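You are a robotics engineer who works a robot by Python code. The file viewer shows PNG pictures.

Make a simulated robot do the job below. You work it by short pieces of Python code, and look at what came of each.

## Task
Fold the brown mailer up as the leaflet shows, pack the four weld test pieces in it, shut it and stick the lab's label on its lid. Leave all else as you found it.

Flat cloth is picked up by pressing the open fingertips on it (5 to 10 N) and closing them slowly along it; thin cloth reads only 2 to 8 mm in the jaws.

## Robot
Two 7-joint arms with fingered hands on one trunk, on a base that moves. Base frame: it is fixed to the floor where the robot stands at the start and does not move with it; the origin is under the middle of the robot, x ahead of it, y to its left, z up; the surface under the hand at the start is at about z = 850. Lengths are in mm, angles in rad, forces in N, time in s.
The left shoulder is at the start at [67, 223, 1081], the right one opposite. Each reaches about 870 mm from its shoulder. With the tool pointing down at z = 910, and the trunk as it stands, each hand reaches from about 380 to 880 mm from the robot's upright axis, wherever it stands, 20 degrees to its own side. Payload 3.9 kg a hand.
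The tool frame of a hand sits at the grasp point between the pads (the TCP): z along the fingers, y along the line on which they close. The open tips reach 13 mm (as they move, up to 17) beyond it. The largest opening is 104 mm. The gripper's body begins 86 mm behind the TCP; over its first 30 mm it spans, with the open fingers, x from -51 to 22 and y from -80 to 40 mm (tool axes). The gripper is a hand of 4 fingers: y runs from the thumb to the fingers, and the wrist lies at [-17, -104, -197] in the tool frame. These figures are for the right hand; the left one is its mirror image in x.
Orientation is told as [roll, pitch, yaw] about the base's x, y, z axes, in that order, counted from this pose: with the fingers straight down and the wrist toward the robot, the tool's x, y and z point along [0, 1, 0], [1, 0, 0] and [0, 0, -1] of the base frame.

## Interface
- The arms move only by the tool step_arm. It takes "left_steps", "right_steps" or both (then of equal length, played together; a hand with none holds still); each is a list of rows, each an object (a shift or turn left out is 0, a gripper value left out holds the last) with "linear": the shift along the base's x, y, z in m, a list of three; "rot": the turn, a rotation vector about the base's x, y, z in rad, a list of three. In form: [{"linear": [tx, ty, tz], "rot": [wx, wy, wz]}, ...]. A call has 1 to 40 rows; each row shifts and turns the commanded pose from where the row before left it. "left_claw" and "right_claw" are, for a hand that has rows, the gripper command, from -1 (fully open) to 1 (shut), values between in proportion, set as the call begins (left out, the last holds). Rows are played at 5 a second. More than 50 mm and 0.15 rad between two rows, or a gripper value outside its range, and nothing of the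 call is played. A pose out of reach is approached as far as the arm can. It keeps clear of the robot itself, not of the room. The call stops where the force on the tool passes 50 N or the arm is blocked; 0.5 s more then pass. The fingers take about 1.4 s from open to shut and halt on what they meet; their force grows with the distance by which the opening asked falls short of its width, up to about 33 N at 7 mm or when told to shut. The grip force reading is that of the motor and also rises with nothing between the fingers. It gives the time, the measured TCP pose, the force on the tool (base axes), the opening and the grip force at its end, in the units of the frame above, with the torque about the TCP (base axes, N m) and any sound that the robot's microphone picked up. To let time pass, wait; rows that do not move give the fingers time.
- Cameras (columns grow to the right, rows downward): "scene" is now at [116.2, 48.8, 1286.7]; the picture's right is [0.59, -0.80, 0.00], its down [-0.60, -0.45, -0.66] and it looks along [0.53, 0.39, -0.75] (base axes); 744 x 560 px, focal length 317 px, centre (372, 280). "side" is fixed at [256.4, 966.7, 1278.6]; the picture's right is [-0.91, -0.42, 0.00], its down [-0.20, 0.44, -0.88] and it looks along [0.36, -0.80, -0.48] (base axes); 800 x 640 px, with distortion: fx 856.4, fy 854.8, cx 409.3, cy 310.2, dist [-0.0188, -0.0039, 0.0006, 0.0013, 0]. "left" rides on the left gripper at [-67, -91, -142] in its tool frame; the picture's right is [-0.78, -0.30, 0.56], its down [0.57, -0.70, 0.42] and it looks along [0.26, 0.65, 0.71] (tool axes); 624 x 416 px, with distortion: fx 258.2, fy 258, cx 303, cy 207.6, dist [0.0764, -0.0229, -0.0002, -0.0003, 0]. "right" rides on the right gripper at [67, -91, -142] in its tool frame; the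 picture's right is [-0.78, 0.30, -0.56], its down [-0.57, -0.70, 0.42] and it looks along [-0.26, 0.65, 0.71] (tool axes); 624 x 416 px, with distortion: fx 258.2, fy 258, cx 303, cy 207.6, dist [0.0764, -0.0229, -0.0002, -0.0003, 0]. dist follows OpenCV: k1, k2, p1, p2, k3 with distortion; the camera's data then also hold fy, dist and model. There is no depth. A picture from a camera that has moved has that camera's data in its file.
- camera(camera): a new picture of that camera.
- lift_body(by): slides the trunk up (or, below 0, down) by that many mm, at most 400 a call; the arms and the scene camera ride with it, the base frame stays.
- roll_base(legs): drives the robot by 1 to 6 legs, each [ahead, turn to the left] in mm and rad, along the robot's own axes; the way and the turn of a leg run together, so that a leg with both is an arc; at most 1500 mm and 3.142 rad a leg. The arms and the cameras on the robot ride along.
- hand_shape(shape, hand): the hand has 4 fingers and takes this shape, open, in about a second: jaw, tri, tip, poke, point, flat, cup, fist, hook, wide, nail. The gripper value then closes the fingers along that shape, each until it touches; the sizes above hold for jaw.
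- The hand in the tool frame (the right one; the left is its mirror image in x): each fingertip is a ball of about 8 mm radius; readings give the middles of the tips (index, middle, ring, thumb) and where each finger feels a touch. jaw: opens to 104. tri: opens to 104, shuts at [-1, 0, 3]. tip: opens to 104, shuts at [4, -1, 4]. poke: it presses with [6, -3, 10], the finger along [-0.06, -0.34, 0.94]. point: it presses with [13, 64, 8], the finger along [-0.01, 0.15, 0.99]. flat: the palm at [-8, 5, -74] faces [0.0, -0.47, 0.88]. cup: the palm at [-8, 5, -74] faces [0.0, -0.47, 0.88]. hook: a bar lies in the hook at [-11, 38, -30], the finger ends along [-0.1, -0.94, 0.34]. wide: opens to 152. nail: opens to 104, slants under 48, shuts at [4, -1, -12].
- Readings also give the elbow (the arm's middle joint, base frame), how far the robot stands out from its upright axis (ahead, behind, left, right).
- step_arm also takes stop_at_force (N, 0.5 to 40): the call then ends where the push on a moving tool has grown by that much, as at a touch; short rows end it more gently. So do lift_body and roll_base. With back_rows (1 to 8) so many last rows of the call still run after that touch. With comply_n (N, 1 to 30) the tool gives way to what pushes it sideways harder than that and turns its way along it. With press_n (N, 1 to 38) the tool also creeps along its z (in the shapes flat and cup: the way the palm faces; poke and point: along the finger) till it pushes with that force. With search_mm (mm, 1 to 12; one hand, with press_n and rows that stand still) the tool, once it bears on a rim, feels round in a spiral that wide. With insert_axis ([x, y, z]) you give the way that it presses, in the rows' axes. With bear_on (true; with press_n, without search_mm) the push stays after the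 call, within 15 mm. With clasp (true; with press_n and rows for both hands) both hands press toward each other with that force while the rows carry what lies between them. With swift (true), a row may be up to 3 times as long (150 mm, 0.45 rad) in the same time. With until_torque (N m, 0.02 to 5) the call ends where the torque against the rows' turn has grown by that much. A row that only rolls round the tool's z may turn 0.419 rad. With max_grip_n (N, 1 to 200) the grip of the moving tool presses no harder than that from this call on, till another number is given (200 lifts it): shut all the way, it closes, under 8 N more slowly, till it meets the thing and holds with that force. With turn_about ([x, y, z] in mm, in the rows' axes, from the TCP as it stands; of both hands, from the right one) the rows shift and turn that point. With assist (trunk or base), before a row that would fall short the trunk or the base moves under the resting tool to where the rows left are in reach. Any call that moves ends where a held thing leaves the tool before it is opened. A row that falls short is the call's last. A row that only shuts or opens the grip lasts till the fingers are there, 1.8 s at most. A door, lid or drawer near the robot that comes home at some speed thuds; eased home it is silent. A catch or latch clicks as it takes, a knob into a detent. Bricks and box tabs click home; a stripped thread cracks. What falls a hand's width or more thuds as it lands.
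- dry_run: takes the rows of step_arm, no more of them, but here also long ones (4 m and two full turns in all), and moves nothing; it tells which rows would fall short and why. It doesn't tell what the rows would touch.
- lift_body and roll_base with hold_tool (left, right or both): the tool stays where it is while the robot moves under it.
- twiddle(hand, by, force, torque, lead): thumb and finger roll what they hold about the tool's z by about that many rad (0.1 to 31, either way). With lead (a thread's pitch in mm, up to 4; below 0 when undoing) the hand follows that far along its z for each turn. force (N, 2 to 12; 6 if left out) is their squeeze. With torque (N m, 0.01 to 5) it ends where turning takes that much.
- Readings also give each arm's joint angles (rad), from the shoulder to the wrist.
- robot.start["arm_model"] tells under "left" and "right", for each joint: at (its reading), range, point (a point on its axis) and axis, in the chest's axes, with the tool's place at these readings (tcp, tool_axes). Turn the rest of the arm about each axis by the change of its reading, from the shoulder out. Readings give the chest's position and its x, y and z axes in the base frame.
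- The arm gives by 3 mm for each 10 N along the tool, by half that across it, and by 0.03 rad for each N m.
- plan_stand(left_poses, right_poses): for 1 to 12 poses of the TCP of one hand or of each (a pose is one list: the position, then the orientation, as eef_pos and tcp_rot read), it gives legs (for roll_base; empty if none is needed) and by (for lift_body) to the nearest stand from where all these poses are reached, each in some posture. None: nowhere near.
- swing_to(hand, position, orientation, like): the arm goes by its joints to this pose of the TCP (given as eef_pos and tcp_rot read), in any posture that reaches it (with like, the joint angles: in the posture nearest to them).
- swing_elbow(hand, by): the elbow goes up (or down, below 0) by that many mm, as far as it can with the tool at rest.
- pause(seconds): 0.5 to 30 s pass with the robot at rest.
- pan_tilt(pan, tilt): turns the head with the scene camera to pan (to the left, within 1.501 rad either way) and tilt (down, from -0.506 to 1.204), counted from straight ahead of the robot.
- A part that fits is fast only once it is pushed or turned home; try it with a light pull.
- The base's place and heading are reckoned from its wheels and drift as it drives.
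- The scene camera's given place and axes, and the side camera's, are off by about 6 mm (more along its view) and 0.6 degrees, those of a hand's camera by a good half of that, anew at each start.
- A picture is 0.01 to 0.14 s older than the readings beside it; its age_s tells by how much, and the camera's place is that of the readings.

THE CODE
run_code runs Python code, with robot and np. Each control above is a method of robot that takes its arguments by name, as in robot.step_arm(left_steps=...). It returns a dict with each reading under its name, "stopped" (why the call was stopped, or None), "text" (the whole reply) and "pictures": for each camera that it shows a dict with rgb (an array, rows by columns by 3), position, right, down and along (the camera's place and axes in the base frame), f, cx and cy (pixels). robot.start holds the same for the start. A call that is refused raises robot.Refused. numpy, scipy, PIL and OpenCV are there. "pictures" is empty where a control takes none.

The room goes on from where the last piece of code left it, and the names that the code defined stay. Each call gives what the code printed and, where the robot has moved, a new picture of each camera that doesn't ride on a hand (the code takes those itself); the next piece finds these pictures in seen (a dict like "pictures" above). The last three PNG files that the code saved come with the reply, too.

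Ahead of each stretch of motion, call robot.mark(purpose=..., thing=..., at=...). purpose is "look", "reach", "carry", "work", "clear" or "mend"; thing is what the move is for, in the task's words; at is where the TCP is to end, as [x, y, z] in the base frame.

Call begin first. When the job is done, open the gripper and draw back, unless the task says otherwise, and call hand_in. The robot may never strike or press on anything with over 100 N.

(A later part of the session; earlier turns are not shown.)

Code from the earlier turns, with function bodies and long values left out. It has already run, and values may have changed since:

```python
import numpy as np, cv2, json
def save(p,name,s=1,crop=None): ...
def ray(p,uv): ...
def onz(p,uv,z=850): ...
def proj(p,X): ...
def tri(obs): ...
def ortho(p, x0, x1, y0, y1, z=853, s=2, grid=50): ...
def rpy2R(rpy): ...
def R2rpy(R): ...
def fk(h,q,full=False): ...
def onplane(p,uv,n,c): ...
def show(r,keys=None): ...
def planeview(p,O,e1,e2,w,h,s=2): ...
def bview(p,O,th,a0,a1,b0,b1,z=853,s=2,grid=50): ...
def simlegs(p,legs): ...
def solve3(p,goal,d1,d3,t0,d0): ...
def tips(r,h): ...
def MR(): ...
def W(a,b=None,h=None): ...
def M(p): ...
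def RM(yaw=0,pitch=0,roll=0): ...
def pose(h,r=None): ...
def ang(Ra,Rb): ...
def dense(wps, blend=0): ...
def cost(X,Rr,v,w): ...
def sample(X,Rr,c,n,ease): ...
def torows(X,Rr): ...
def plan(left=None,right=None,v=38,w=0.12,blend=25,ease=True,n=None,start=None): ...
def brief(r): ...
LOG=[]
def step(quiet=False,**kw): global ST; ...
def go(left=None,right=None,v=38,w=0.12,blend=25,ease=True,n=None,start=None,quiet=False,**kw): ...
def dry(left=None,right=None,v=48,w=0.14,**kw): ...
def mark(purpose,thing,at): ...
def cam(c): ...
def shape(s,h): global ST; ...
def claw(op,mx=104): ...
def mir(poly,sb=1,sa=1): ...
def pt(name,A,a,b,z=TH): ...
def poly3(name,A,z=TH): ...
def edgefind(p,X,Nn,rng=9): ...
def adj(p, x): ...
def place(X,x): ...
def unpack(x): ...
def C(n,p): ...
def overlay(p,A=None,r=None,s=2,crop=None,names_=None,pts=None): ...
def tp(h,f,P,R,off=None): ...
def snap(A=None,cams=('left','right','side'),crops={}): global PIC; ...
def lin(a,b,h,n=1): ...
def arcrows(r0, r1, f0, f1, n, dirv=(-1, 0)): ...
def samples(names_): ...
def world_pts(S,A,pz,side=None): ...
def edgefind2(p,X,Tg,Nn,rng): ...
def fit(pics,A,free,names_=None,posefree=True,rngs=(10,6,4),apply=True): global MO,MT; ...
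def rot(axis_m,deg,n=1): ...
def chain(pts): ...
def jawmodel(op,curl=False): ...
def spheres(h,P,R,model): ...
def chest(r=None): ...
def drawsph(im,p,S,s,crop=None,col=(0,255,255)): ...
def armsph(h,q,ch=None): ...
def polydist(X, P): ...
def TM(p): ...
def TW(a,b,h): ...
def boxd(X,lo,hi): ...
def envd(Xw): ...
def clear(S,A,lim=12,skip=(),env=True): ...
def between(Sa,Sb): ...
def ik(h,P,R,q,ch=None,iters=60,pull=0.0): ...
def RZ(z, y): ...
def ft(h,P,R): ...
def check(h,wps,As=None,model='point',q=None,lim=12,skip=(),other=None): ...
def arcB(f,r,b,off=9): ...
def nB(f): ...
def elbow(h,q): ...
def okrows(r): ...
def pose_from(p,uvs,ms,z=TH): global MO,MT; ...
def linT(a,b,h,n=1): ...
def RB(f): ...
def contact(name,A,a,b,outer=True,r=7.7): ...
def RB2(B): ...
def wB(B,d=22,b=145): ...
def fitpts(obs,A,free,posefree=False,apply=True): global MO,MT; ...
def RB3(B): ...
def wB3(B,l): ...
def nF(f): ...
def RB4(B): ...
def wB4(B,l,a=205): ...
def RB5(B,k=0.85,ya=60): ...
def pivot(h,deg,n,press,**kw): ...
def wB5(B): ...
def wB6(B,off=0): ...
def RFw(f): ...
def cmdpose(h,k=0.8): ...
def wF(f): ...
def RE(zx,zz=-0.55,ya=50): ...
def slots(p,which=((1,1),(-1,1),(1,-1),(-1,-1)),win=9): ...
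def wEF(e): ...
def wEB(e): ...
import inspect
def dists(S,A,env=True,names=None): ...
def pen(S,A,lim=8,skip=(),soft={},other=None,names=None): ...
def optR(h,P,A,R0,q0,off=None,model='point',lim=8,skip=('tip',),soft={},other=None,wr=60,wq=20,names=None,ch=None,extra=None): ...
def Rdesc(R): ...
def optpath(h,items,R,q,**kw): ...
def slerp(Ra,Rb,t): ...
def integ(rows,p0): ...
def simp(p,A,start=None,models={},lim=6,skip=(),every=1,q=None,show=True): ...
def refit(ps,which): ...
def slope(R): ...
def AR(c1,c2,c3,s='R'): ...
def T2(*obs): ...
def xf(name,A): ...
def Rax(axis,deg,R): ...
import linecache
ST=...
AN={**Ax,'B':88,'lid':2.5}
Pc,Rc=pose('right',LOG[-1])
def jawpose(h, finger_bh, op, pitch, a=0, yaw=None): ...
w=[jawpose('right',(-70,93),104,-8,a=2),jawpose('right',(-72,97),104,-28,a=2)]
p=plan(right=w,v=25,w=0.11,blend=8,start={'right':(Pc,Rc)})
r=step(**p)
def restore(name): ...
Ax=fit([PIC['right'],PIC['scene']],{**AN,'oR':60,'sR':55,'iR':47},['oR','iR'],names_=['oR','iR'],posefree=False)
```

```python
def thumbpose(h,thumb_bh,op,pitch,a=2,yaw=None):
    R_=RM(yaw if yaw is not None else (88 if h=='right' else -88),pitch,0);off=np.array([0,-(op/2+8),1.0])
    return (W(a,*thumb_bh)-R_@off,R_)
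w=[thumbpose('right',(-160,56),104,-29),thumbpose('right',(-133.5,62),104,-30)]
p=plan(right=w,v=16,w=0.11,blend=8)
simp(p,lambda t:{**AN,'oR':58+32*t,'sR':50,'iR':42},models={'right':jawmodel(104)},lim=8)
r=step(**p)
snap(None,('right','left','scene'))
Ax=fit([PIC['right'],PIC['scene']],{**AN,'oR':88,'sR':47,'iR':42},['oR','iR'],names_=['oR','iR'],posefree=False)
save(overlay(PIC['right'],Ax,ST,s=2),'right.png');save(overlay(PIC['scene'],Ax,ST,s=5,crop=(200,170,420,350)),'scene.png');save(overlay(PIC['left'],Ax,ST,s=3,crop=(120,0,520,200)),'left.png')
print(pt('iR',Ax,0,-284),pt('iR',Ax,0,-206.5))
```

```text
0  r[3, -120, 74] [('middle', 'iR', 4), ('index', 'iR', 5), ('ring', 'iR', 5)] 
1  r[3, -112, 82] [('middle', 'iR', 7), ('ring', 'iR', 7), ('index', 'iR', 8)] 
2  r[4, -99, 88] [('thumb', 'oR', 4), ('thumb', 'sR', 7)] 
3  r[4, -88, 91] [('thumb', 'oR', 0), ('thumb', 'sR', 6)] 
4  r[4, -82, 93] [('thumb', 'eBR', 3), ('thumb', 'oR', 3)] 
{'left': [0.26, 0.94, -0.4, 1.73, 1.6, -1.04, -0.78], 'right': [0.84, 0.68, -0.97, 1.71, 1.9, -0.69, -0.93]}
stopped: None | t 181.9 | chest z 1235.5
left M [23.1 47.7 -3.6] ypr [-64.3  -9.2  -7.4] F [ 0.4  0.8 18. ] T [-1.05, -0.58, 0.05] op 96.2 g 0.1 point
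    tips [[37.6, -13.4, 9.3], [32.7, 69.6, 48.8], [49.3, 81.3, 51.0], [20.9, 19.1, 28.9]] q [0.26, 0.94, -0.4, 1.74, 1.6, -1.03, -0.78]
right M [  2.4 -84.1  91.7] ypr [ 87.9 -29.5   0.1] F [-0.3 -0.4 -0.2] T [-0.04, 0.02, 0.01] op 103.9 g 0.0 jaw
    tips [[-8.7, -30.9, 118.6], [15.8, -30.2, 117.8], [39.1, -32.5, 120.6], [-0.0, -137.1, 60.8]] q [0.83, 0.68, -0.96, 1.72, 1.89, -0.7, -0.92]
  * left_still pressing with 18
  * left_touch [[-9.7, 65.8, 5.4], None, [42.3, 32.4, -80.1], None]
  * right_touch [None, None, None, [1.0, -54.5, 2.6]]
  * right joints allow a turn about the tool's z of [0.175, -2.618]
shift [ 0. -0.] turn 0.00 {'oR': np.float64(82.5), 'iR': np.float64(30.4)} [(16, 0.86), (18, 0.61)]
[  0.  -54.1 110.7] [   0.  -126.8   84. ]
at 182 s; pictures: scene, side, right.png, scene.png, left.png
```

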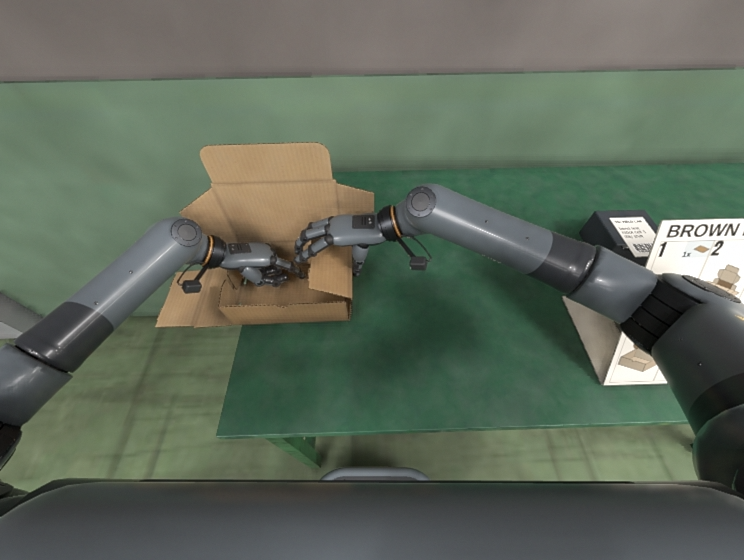

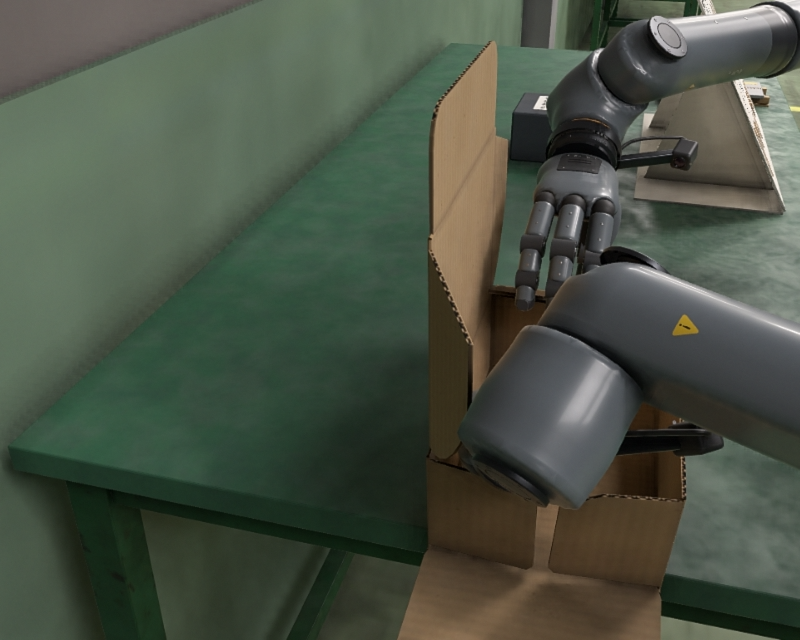

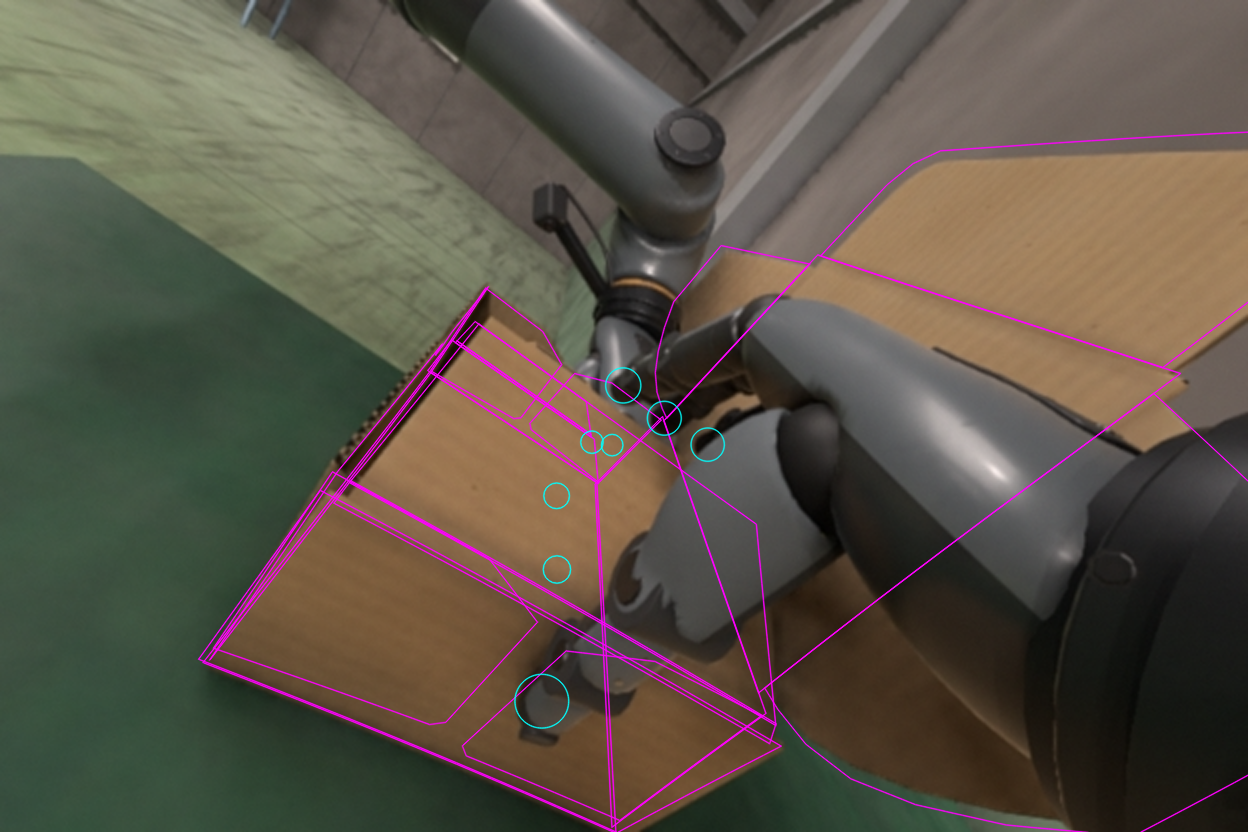

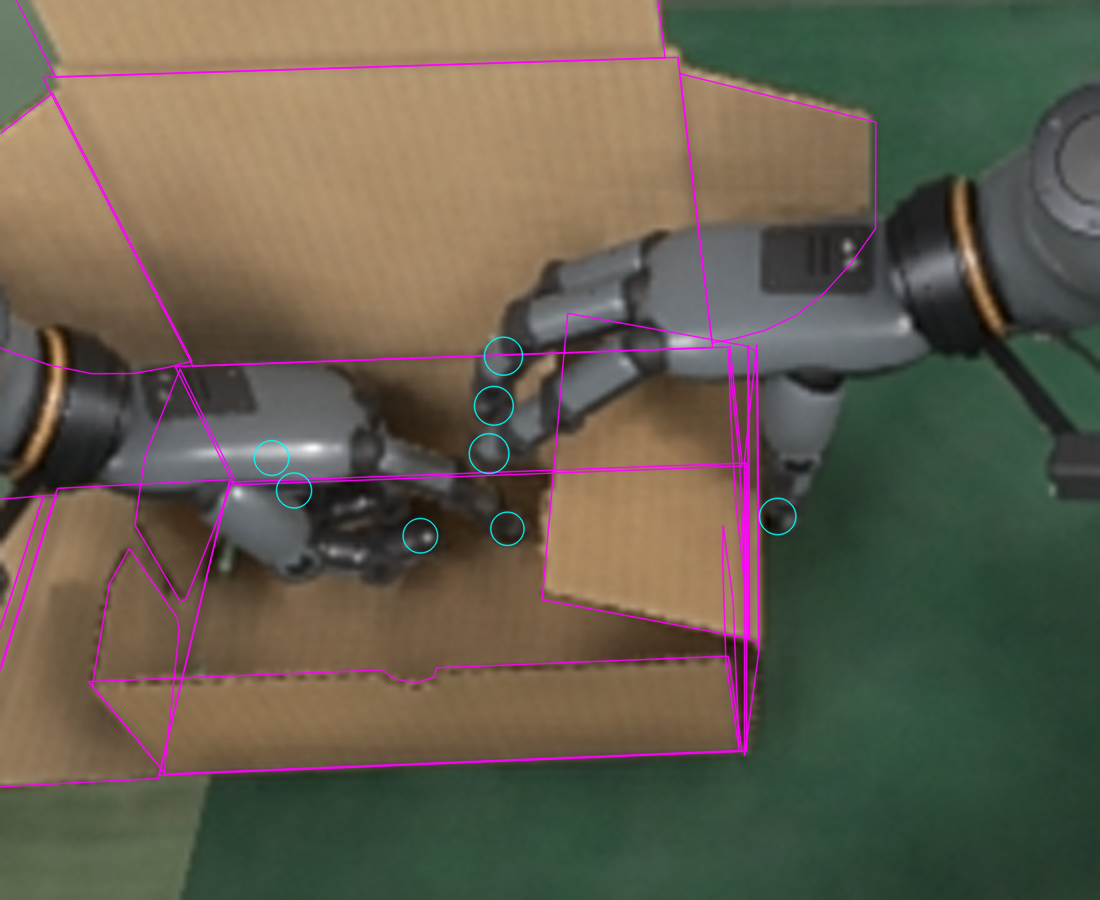

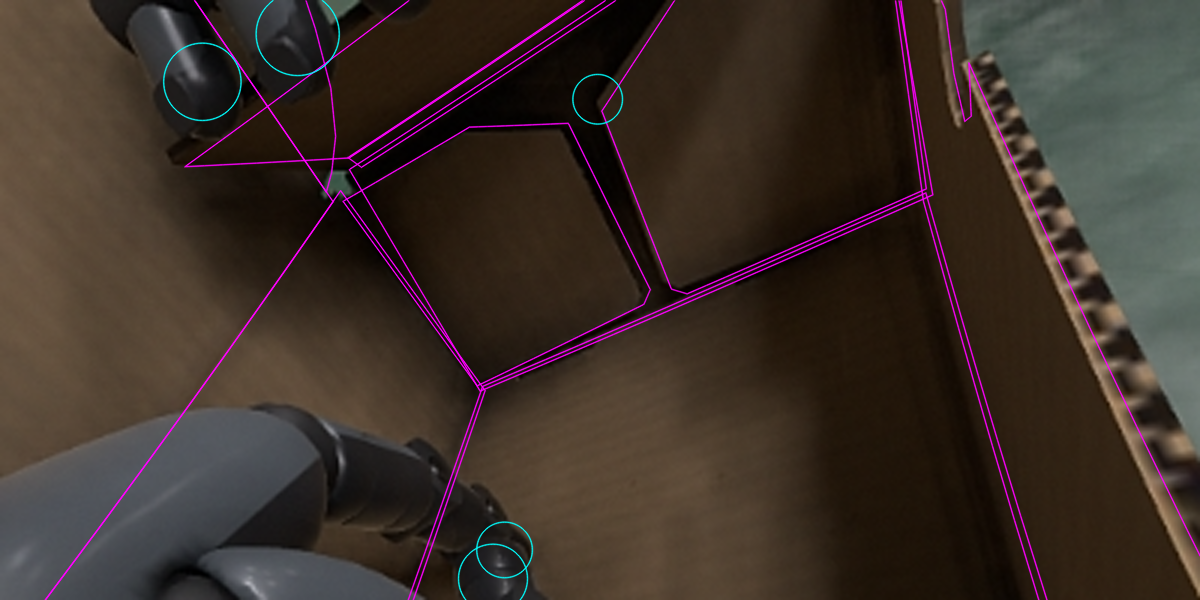

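```python
AN={**AN,'oR':88,'sR':47,'iR':30}
mark('work','right inner wall of the mailer',W(2,-117.5,35))
r=go(right=[thumbpose('right',(-137,68),104,-39)],v=16,w=0.09,quiet=True)
P0,R0=pose('right')
wA=thumbpose('right',(-136,68),44,-38)
wB_=[thumbpose('right',(-133.5,65),44,-25),thumbpose('right',(-133.5,58),44,-13),thumbpose('right',(-135,50),44,-4),thumbpose('right',(-140,47),44,-2)]
pA=plan(right=[wA],n=4,ease=False);pB=plan(right=wB_,v=14,w=0.11,blend=6,start={'right':wA})
rows=pA['right_steps']+pB['right_steps']
print([np.round(M(P+R_@np.array([0,30,3.5]))[1:]).tolist() for P,R_ in integ(rows,(P0,R0))])
r=step(right_steps=rows,right_claw=claw(44))
snap({**AN,'oR':89,'sR':75,'iR':66},('right','left'))
```

```text
[[-71.0, 118.0], [-76.0, 113.0], [-82.0, 108.0], [-87.0, 103.0], [-85.0, 100.0], [-82.0, 95.0], [-78.0, 88.0], [-76.0, 80.0], [-75.0, 71.0], [-75.0, 61.0], [-76.0, 51.0], [-80.0, 47.0]]
stopped: None | t 185.7 | chest z 1236.0
left M [22.4 47.9 -2.9] ypr [-64.2  -8.9  -7.4] F [ 3.8  0.5 16.6] T [-0.97, -0.42, 0.27] op 0.0 g 0.0 point
    tips [[37.9, -13.5, 8.5], [32.1, 69.6, 49.6], [47.8, 81.4, 53.0], [20.4, 19.2, 29.5]] q [0.26, 0.94, -0.4, 1.73, 1.59, -1.03, -0.77]
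right M [   3.3 -108.9   60.7] ypr [88.2 -2.1  0.1] F [-2.6 -3.5 19.3] T [-0.31, -0.03, 0.02] op 61.2 g 33.3 jaw
    tips [[-5.5, -74.7, 59.2], [15.1, -80.0, 59.5], [37.9, -70.8, 62.2], [3.3, -149.4, 56.6]] q [1.1, 0.67, -1.24, 1.71, 1.55, -0.86, -0.47]
  * left_still pressing with 18
  * left_touch [[-11.5, 63.6, 4.6], None, None, None]
  * right_touch [[10.7, 37.4, -14.6], [-11.1, 38.5, -11.6], [-33.7, 41.0, -12.1], [0.6, -40.1, -19.1]]
  * right joints allow a turn about the tool's z of [2.443, -2.618]
at 186 s; pictures: scene, side, right.png, left.png
```

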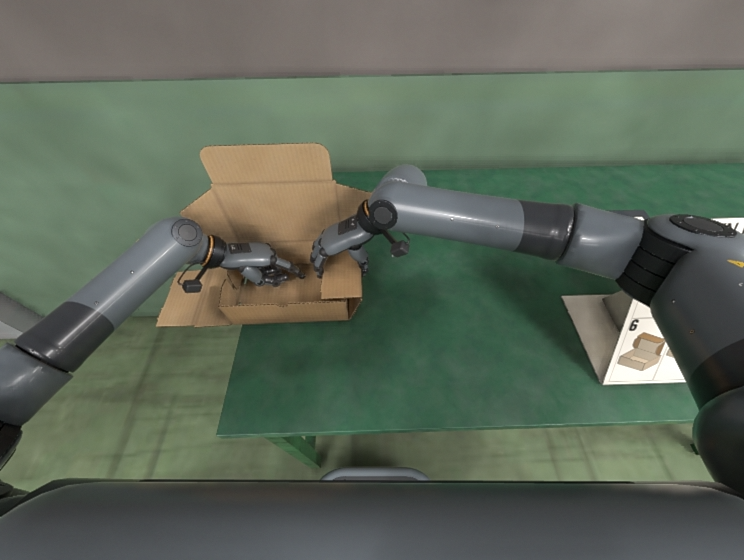

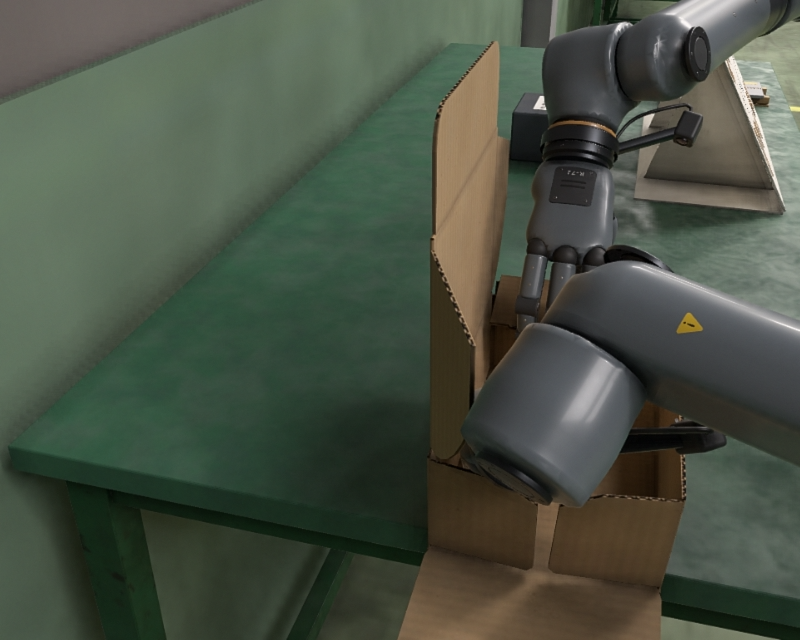

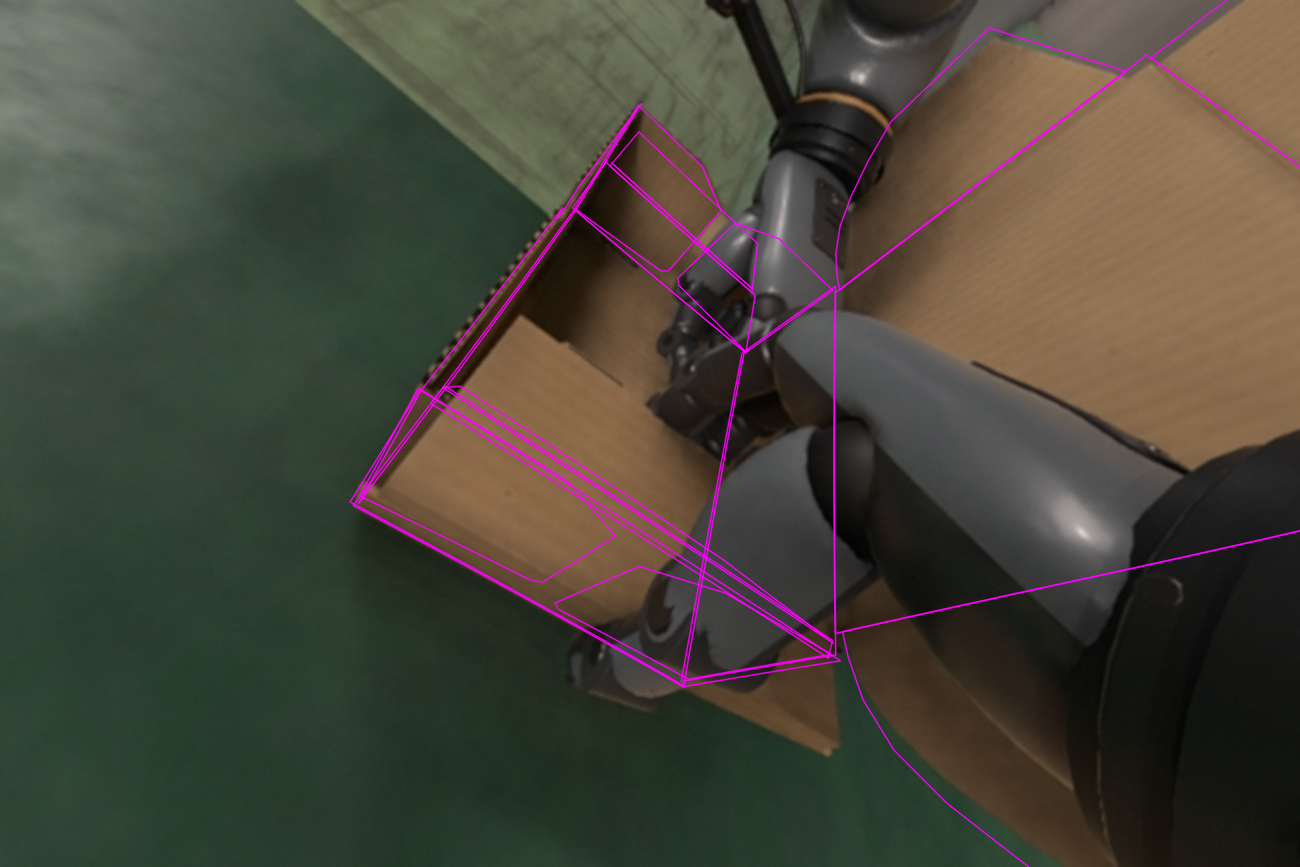

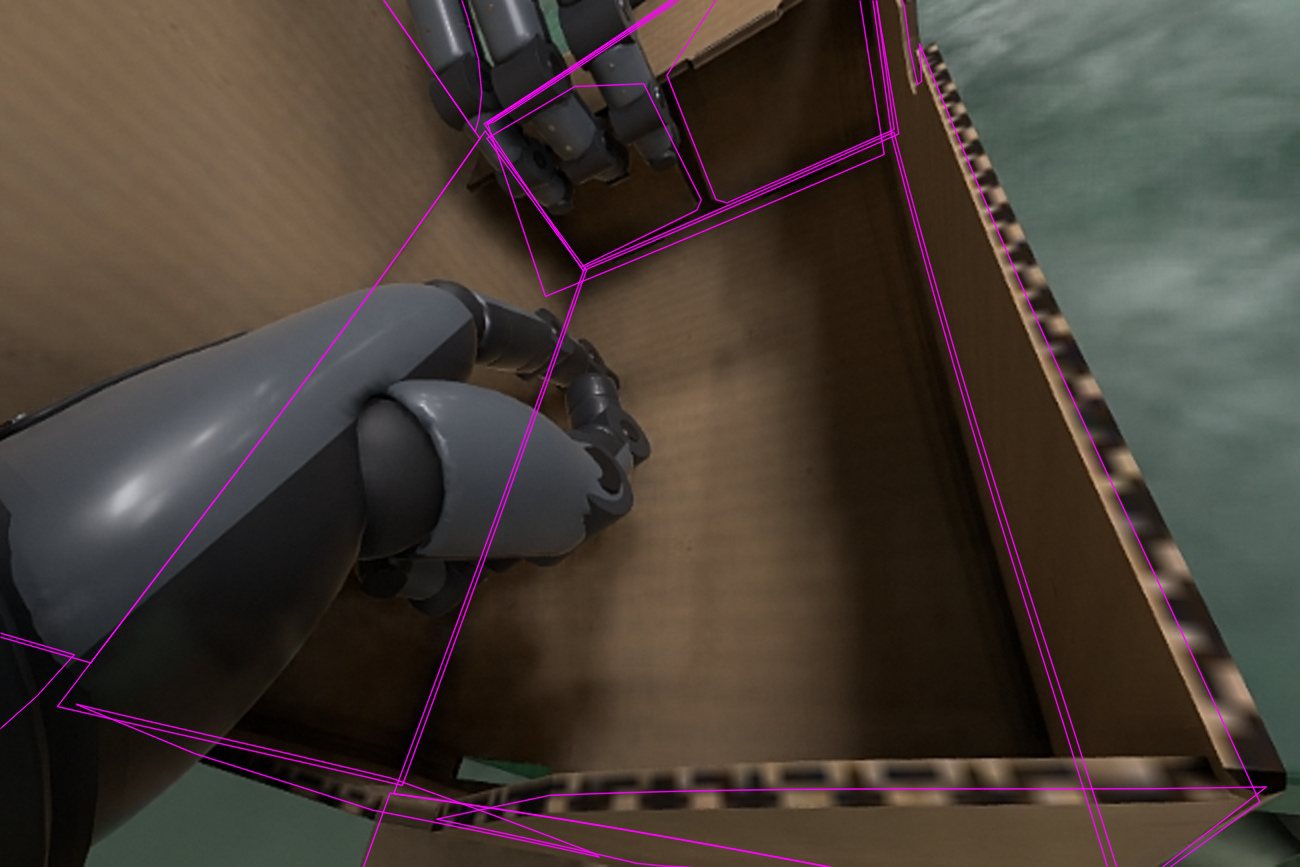

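```python
Pcm=wB_[-1]
w=[(Pcm[0]+[0,0,25],Pcm[1]),(W(2,-128,120),RM(88,-14,0)),(W(2,-150,142),RM(88,-28,0))]
p=plan(right=w,v=30,w=0.11,blend=15,start={'right':Pcm})
mark('mend','right inner wall of the mailer, caught by its edge',w[-1][0])
r=step(right_steps=lin(0,0,3,3)+lin(0,0,-9+0,0)+p['right_steps'],right_claw=claw(92))
snap(None,('right','left','scene','side'))
Ax=fit([PIC['right'],PIC['scene'],PIC['side']],{**AN,'oR':57,'sR':50,'iR':36},['F','B','lid','dL','oR','iR'],posefree=True)
save(overlay(PIC['right'],Ax,ST,s=2),'right.png');save(overlay(PIC['scene'],Ax,ST,s=5,crop=(200,170,420,350)),'scene.png');save(overlay(PIC['left'],Ax,ST,s=3,crop=(120,0,520,200)),'left.png')
print(pt('iR',Ax,0,-284),pt('iR',Ax,0,-206.5))
```

```text
stopped: None | t 188.8 | chest z 1237.6
left M [22.8 48.  -3.4] ypr [-64.4  -9.2  -7.4] F [ 0.5  0.5 19.4] T [-1.14, -0.59, 0.03] op 0.0 g 0.0 point
    tips [[38.0, -13.4, 8.2], [32.5, 69.9, 49.0], [48.9, 81.3, 50.9], [20.7, 19.5, 29.1]] q [0.25, 0.94, -0.4, 1.73, 1.6, -1.03, -0.78]
right M [   1.  -146.9  151.4] ypr [ 87.9 -28.4   0.1] F [ 0.2 -0.   0.3] T [0.02, -0.02, 0.0] op 91.4 g 0.1 jaw
    tips [[-9.2, -97.0, 173.0], [13.4, -98.5, 172.6], [36.6, -100.0, 177.2], [-1.2, -193.8, 122.9]] q [0.83, 0.88, -0.85, 1.85, 2.0, -0.8, -0.89]
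  * left_still pressing with 18
  * left_touch [[-11.3, 64.9, 4.2], None, [41.8, 31.3, -80.4], None]
  * right joints allow a turn about the tool's z of [0.349, -2.618]
shift [ 1.  -1.6] turn 0.30 {'F': np.float64(86.6), 'B': np.float64(83.4), 'lid': np.float64(8.3), 'dL': np.float64(33.4), 'oR': np.float64(63.3), 'iR': np.float64(62.8)} [(101, 0.68), (173, 0.33), (94, 0.38)]
[  0.  -76.7  82.2] [   0. -154.   77.]
at 189 s; pictures: scene, side, right.png, scene.png, left.png
```

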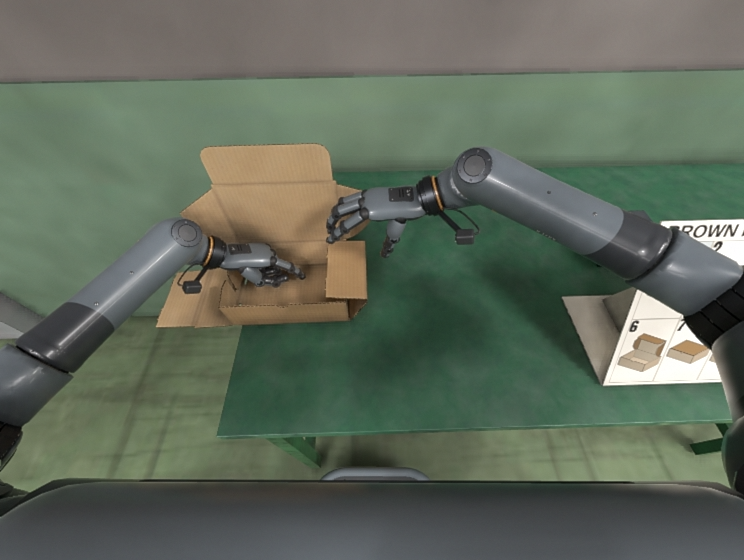

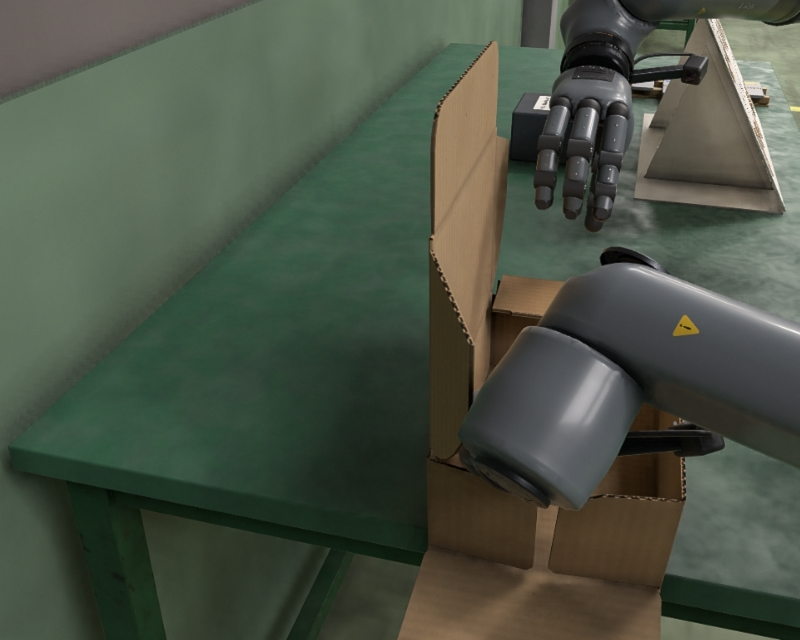

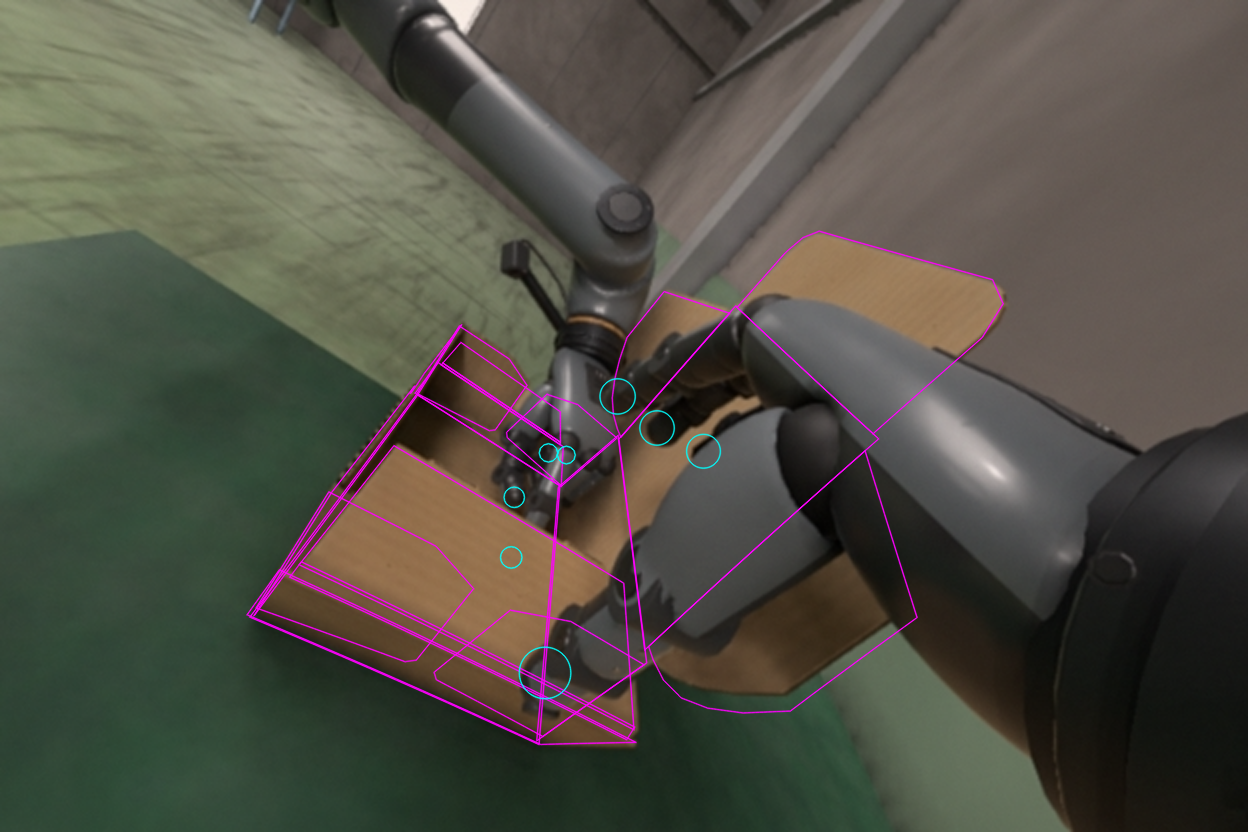

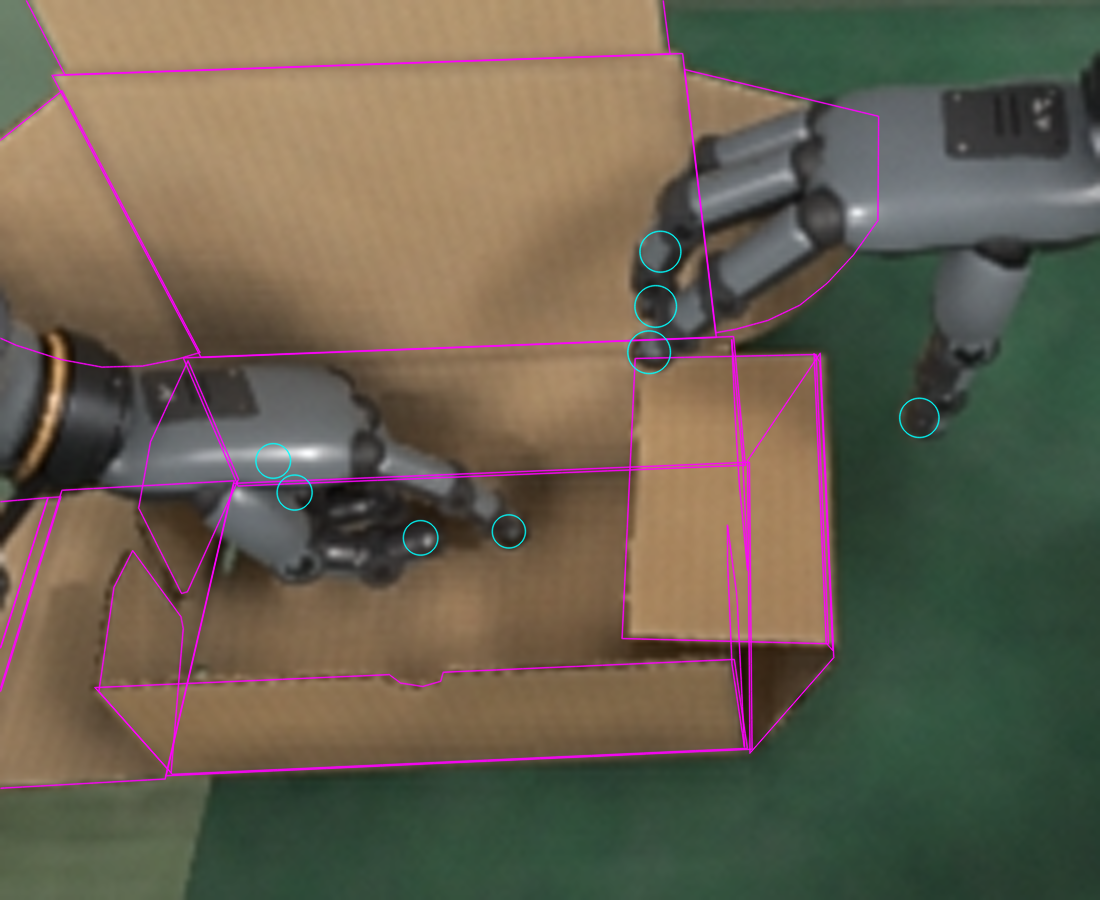

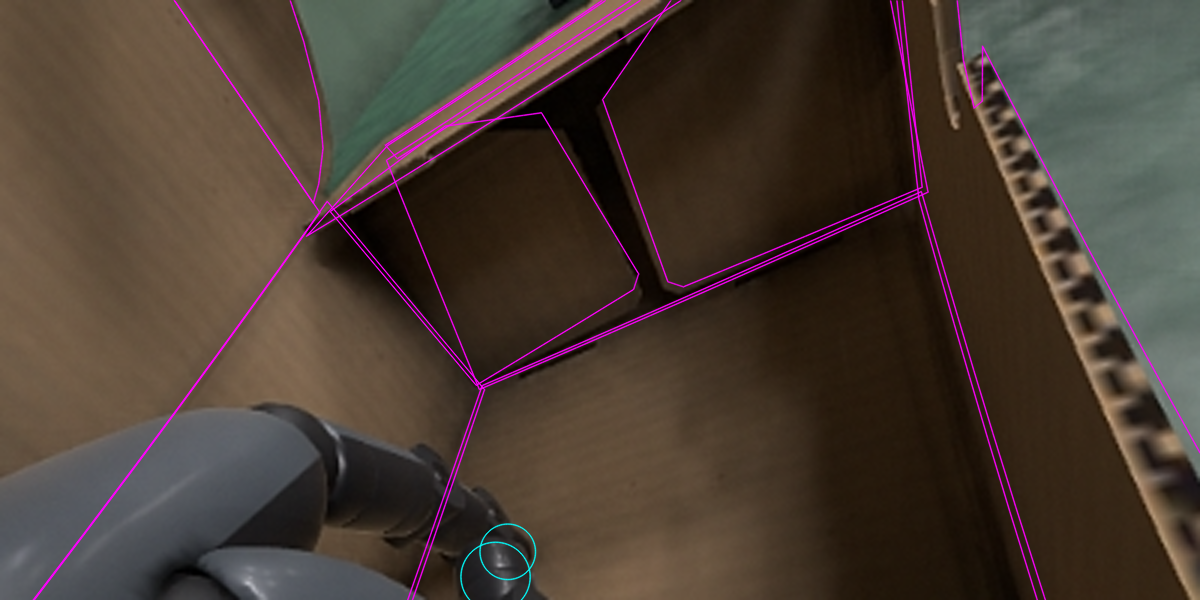

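```python
AN={**Ax,'B':87.5,'lid':3,'dR':-2}
wpre=thumbpose('right',(-170,58),44,-44,a=0)
p=plan(right=[wpre],v=22,w=0.09)
simp(p,AN,models={'right':jawmodel(44)},lim=10)
wB_=[thumbpose('right',(-156,54),44,-43,a=0),thumbpose('right',(-142,60),44,-33,a=0),thumbpose('right',(-132.5,60),44,-20,a=0),thumbpose('right',(-132.5,54),44,-9,a=0),thumbpose('right',(-135,47),44,-2,a=0)]
As=[{**AN,'oR':c,'sR':58,'iR':s-58} for c,s in((64,113),(79,113),(89,113),(89,124),(89,141))]
check('right',wB_,As,model=jawmodel(44),lim=10)
mark('reach','right side wall of the mailer',wpre[0])
r=step(right_claw=claw(44),**p)
```

```text
0  r[-1, -146, 142] [] 
1  r[0, -147, 125] [] 
2  r[0, -148, 106] [('thumb', 'oR', 8), ('thumb', 'sR', 8), ('thumb', 'iR', 8)] 
3  r[1, -149, 89] [('thumb', 'oR', 4), ('thumb', 'sR', 4), ('thumb', 'iR', 9)] 
4  r[1, -149, 80] [('thumb', 'oR', 9), ('middle', 'iR', 9), ('index', 'iR', 10)] 
{'left': [0.26, 0.93, -0.4, 1.72, 1.6, -1.04, -0.79], 'right': [0.58, 0.69, -0.69, 1.59, 2.22, -0.91, -1.38]}
0 ikerr 0 [0.6, 0.67, -0.73, 1.59, 2.2, -0.87, -1.36] [('thumb', 'oR', -1), ('thumb', 'sR', 4), ('middle', 'iR', 4), ('index', 'iR', 5), ('ring', 'iR', 7), ('thumb', 'iR', 10)] 
1 ikerr 0 [0.74, 0.72, -0.89, 1.68, 2.04, -0.76, -1.12] [('thumb', 'oR', 0), ('thumb', 'sR', 6), ('middle', 'iR', 6), ('index', 'iR', 7), ('ring', 'iR', 9)] 
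2 ikerr 0 [0.95, 0.74, -1.11, 1.73, 1.82, -0.69, -0.8] [('thumb', 'oR', 1), ('middle', 'iR', 1), ('index', 'iR', 2), ('thumb', 'eBR', 3), ('ring', 'iR', 3), ('thumb', 'eFR', 8), ('thumb', 'sR', 8)] 
3 ikerr 0 [1.09, 0.71, -1.26, 1.72, 1.67, -0.73, -0.58] [('middle', 'iR', -5), ('index', 'iR', -4), ('ring', 'iR', -2), ('thumb', 'oR', 1), ('thumb', 'eBR', 3), ('thumb', 'sR', 6), ('thumb', 'eFR', 8)] 
4 ikerr 0 [1.15, 0.67, -1.33, 1.7, 1.59, -0.78, -0.48] [('middle', 'iR', -1), ('index', 'iR', 0), ('ring', 'iR', 0), ('thumb', 'oR', 4), ('thumb', 'eBR', 5), ('thumb', 'sR', 7)] 
stopped: None | t 190.3 | chest z 1235.1
left M [22.1 49.6 -3.3] ypr [-64.8  -9.1  -7.5] F [ 0.2 -0.  18.1] T [-1.08, -0.53, 0.08] op 0.0 g 0.1 point
    tips [[37.0, -11.9, 8.2], [32.0, 71.3, 49.1], [48.5, 82.6, 51.0], [19.9, 21.0, 29.2]] q [0.26, 0.94, -0.4, 1.74, 1.6, -1.03, -0.78]
right M [   0.4 -151.3   76.7] ypr [ 88.4 -44.   -0.2] F [-0.2  0.4  0.8] T [0.01, -0.01, -0.01] op 42.2 g 0.0 jaw
    tips [[-7.9, -128.9, 93.1], [12.1, -127.5, 94.0], [33.2, -130.8, 97.7], [-0.6, -169.9, 54.8]] q [0.58, 0.7, -0.7, 1.59, 2.24, -0.92, -1.4]
  * left_still pressing with 18
  * left_touch [[-11.2, 65.1, 5.2], None, [42.3, 32.3, -79.6], None]
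  * right joints allow a turn about the tool's z of [0.698, -2.269]
at 190 s; pictures: scene, side
```

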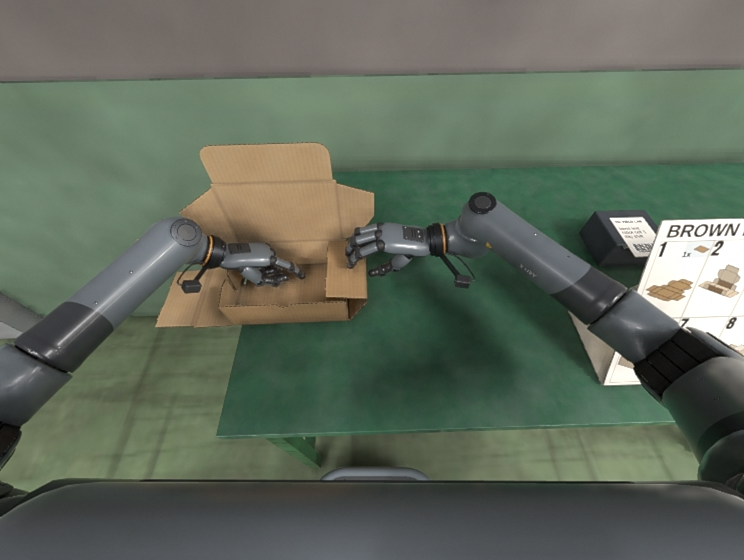

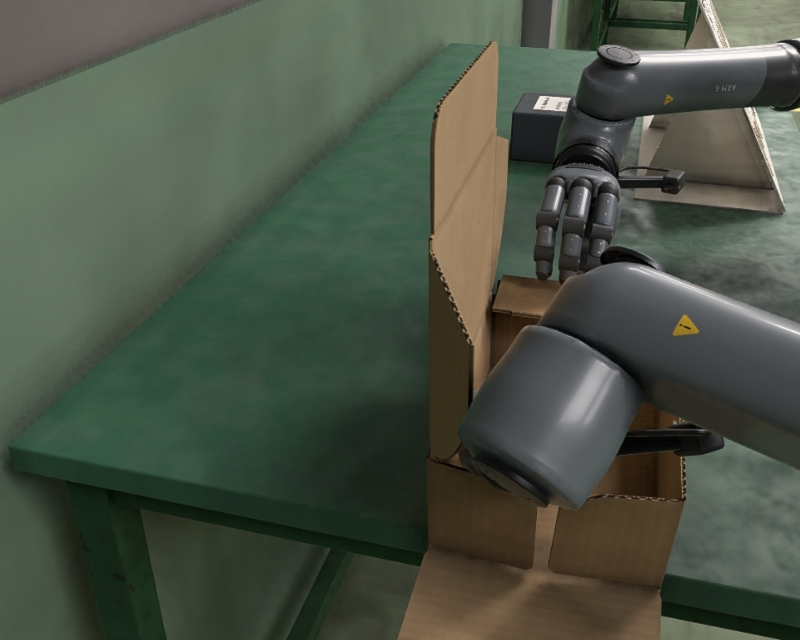

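```python
wB_=[thumbpose('right',(-156,58),42,-43,a=0),thumbpose('right',(-142,63),42,-35,a=0),thumbpose('right',(-131.5,63),42,-23,a=0),thumbpose('right',(-131.5,56),42,-10,a=0),thumbpose('right',(-134,48),42,-2,a=0)]
mark('work','right inner wall of the mailer',W(0,-117.5,35))
r=go(right=wB_,v=14,w=0.1,blend=6)
snap({**AN,'oR':89,'sR':75,'iR':66},('right','left'))
```

```text
stopped: None | t 192.7 | chest z 1234.9
left M [22.1 49.8 -3.2] ypr [-64.8  -9.1  -7.5] F [ 0.8  0.4 18.7] T [-1.08, -0.54, 0.11] op 0.0 g 0.1 point
    tips [[36.9, -11.7, 8.3], [32.0, 71.6, 49.2], [48.4, 82.8, 51.1], [19.8, 21.2, 29.3]] q [0.26, 0.94, -0.4, 1.74, 1.6, -1.04, -0.78]
right M [   3.3 -104.4   52.7] ypr [87.8 -2.2  0.2] F [-0.7  1.   0.5] T [0.06, -0.02, -0.02] op 44.1 g 0.1 jaw
    tips [[-5.5, -75.3, 50.0], [15.7, -74.7, 49.9], [36.6, -75.7, 53.8], [2.6, -135.6, 49.3]] q [1.13, 0.67, -1.28, 1.7, 1.57, -0.82, -0.48]
  * left_still pressing with 18
  * left_touch [[-11.0, 64.0, 5.2], None, [41.6, 32.0, -79.8], None]
  * right_touch [[8.5, 23.4, 9.0], [-13.7, 27.6, 10.4], None, None]
  * right joints allow a turn about the tool's z of [3.142, -2.618]
at 193 s; pictures: scene, side, right.png, left.png
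```

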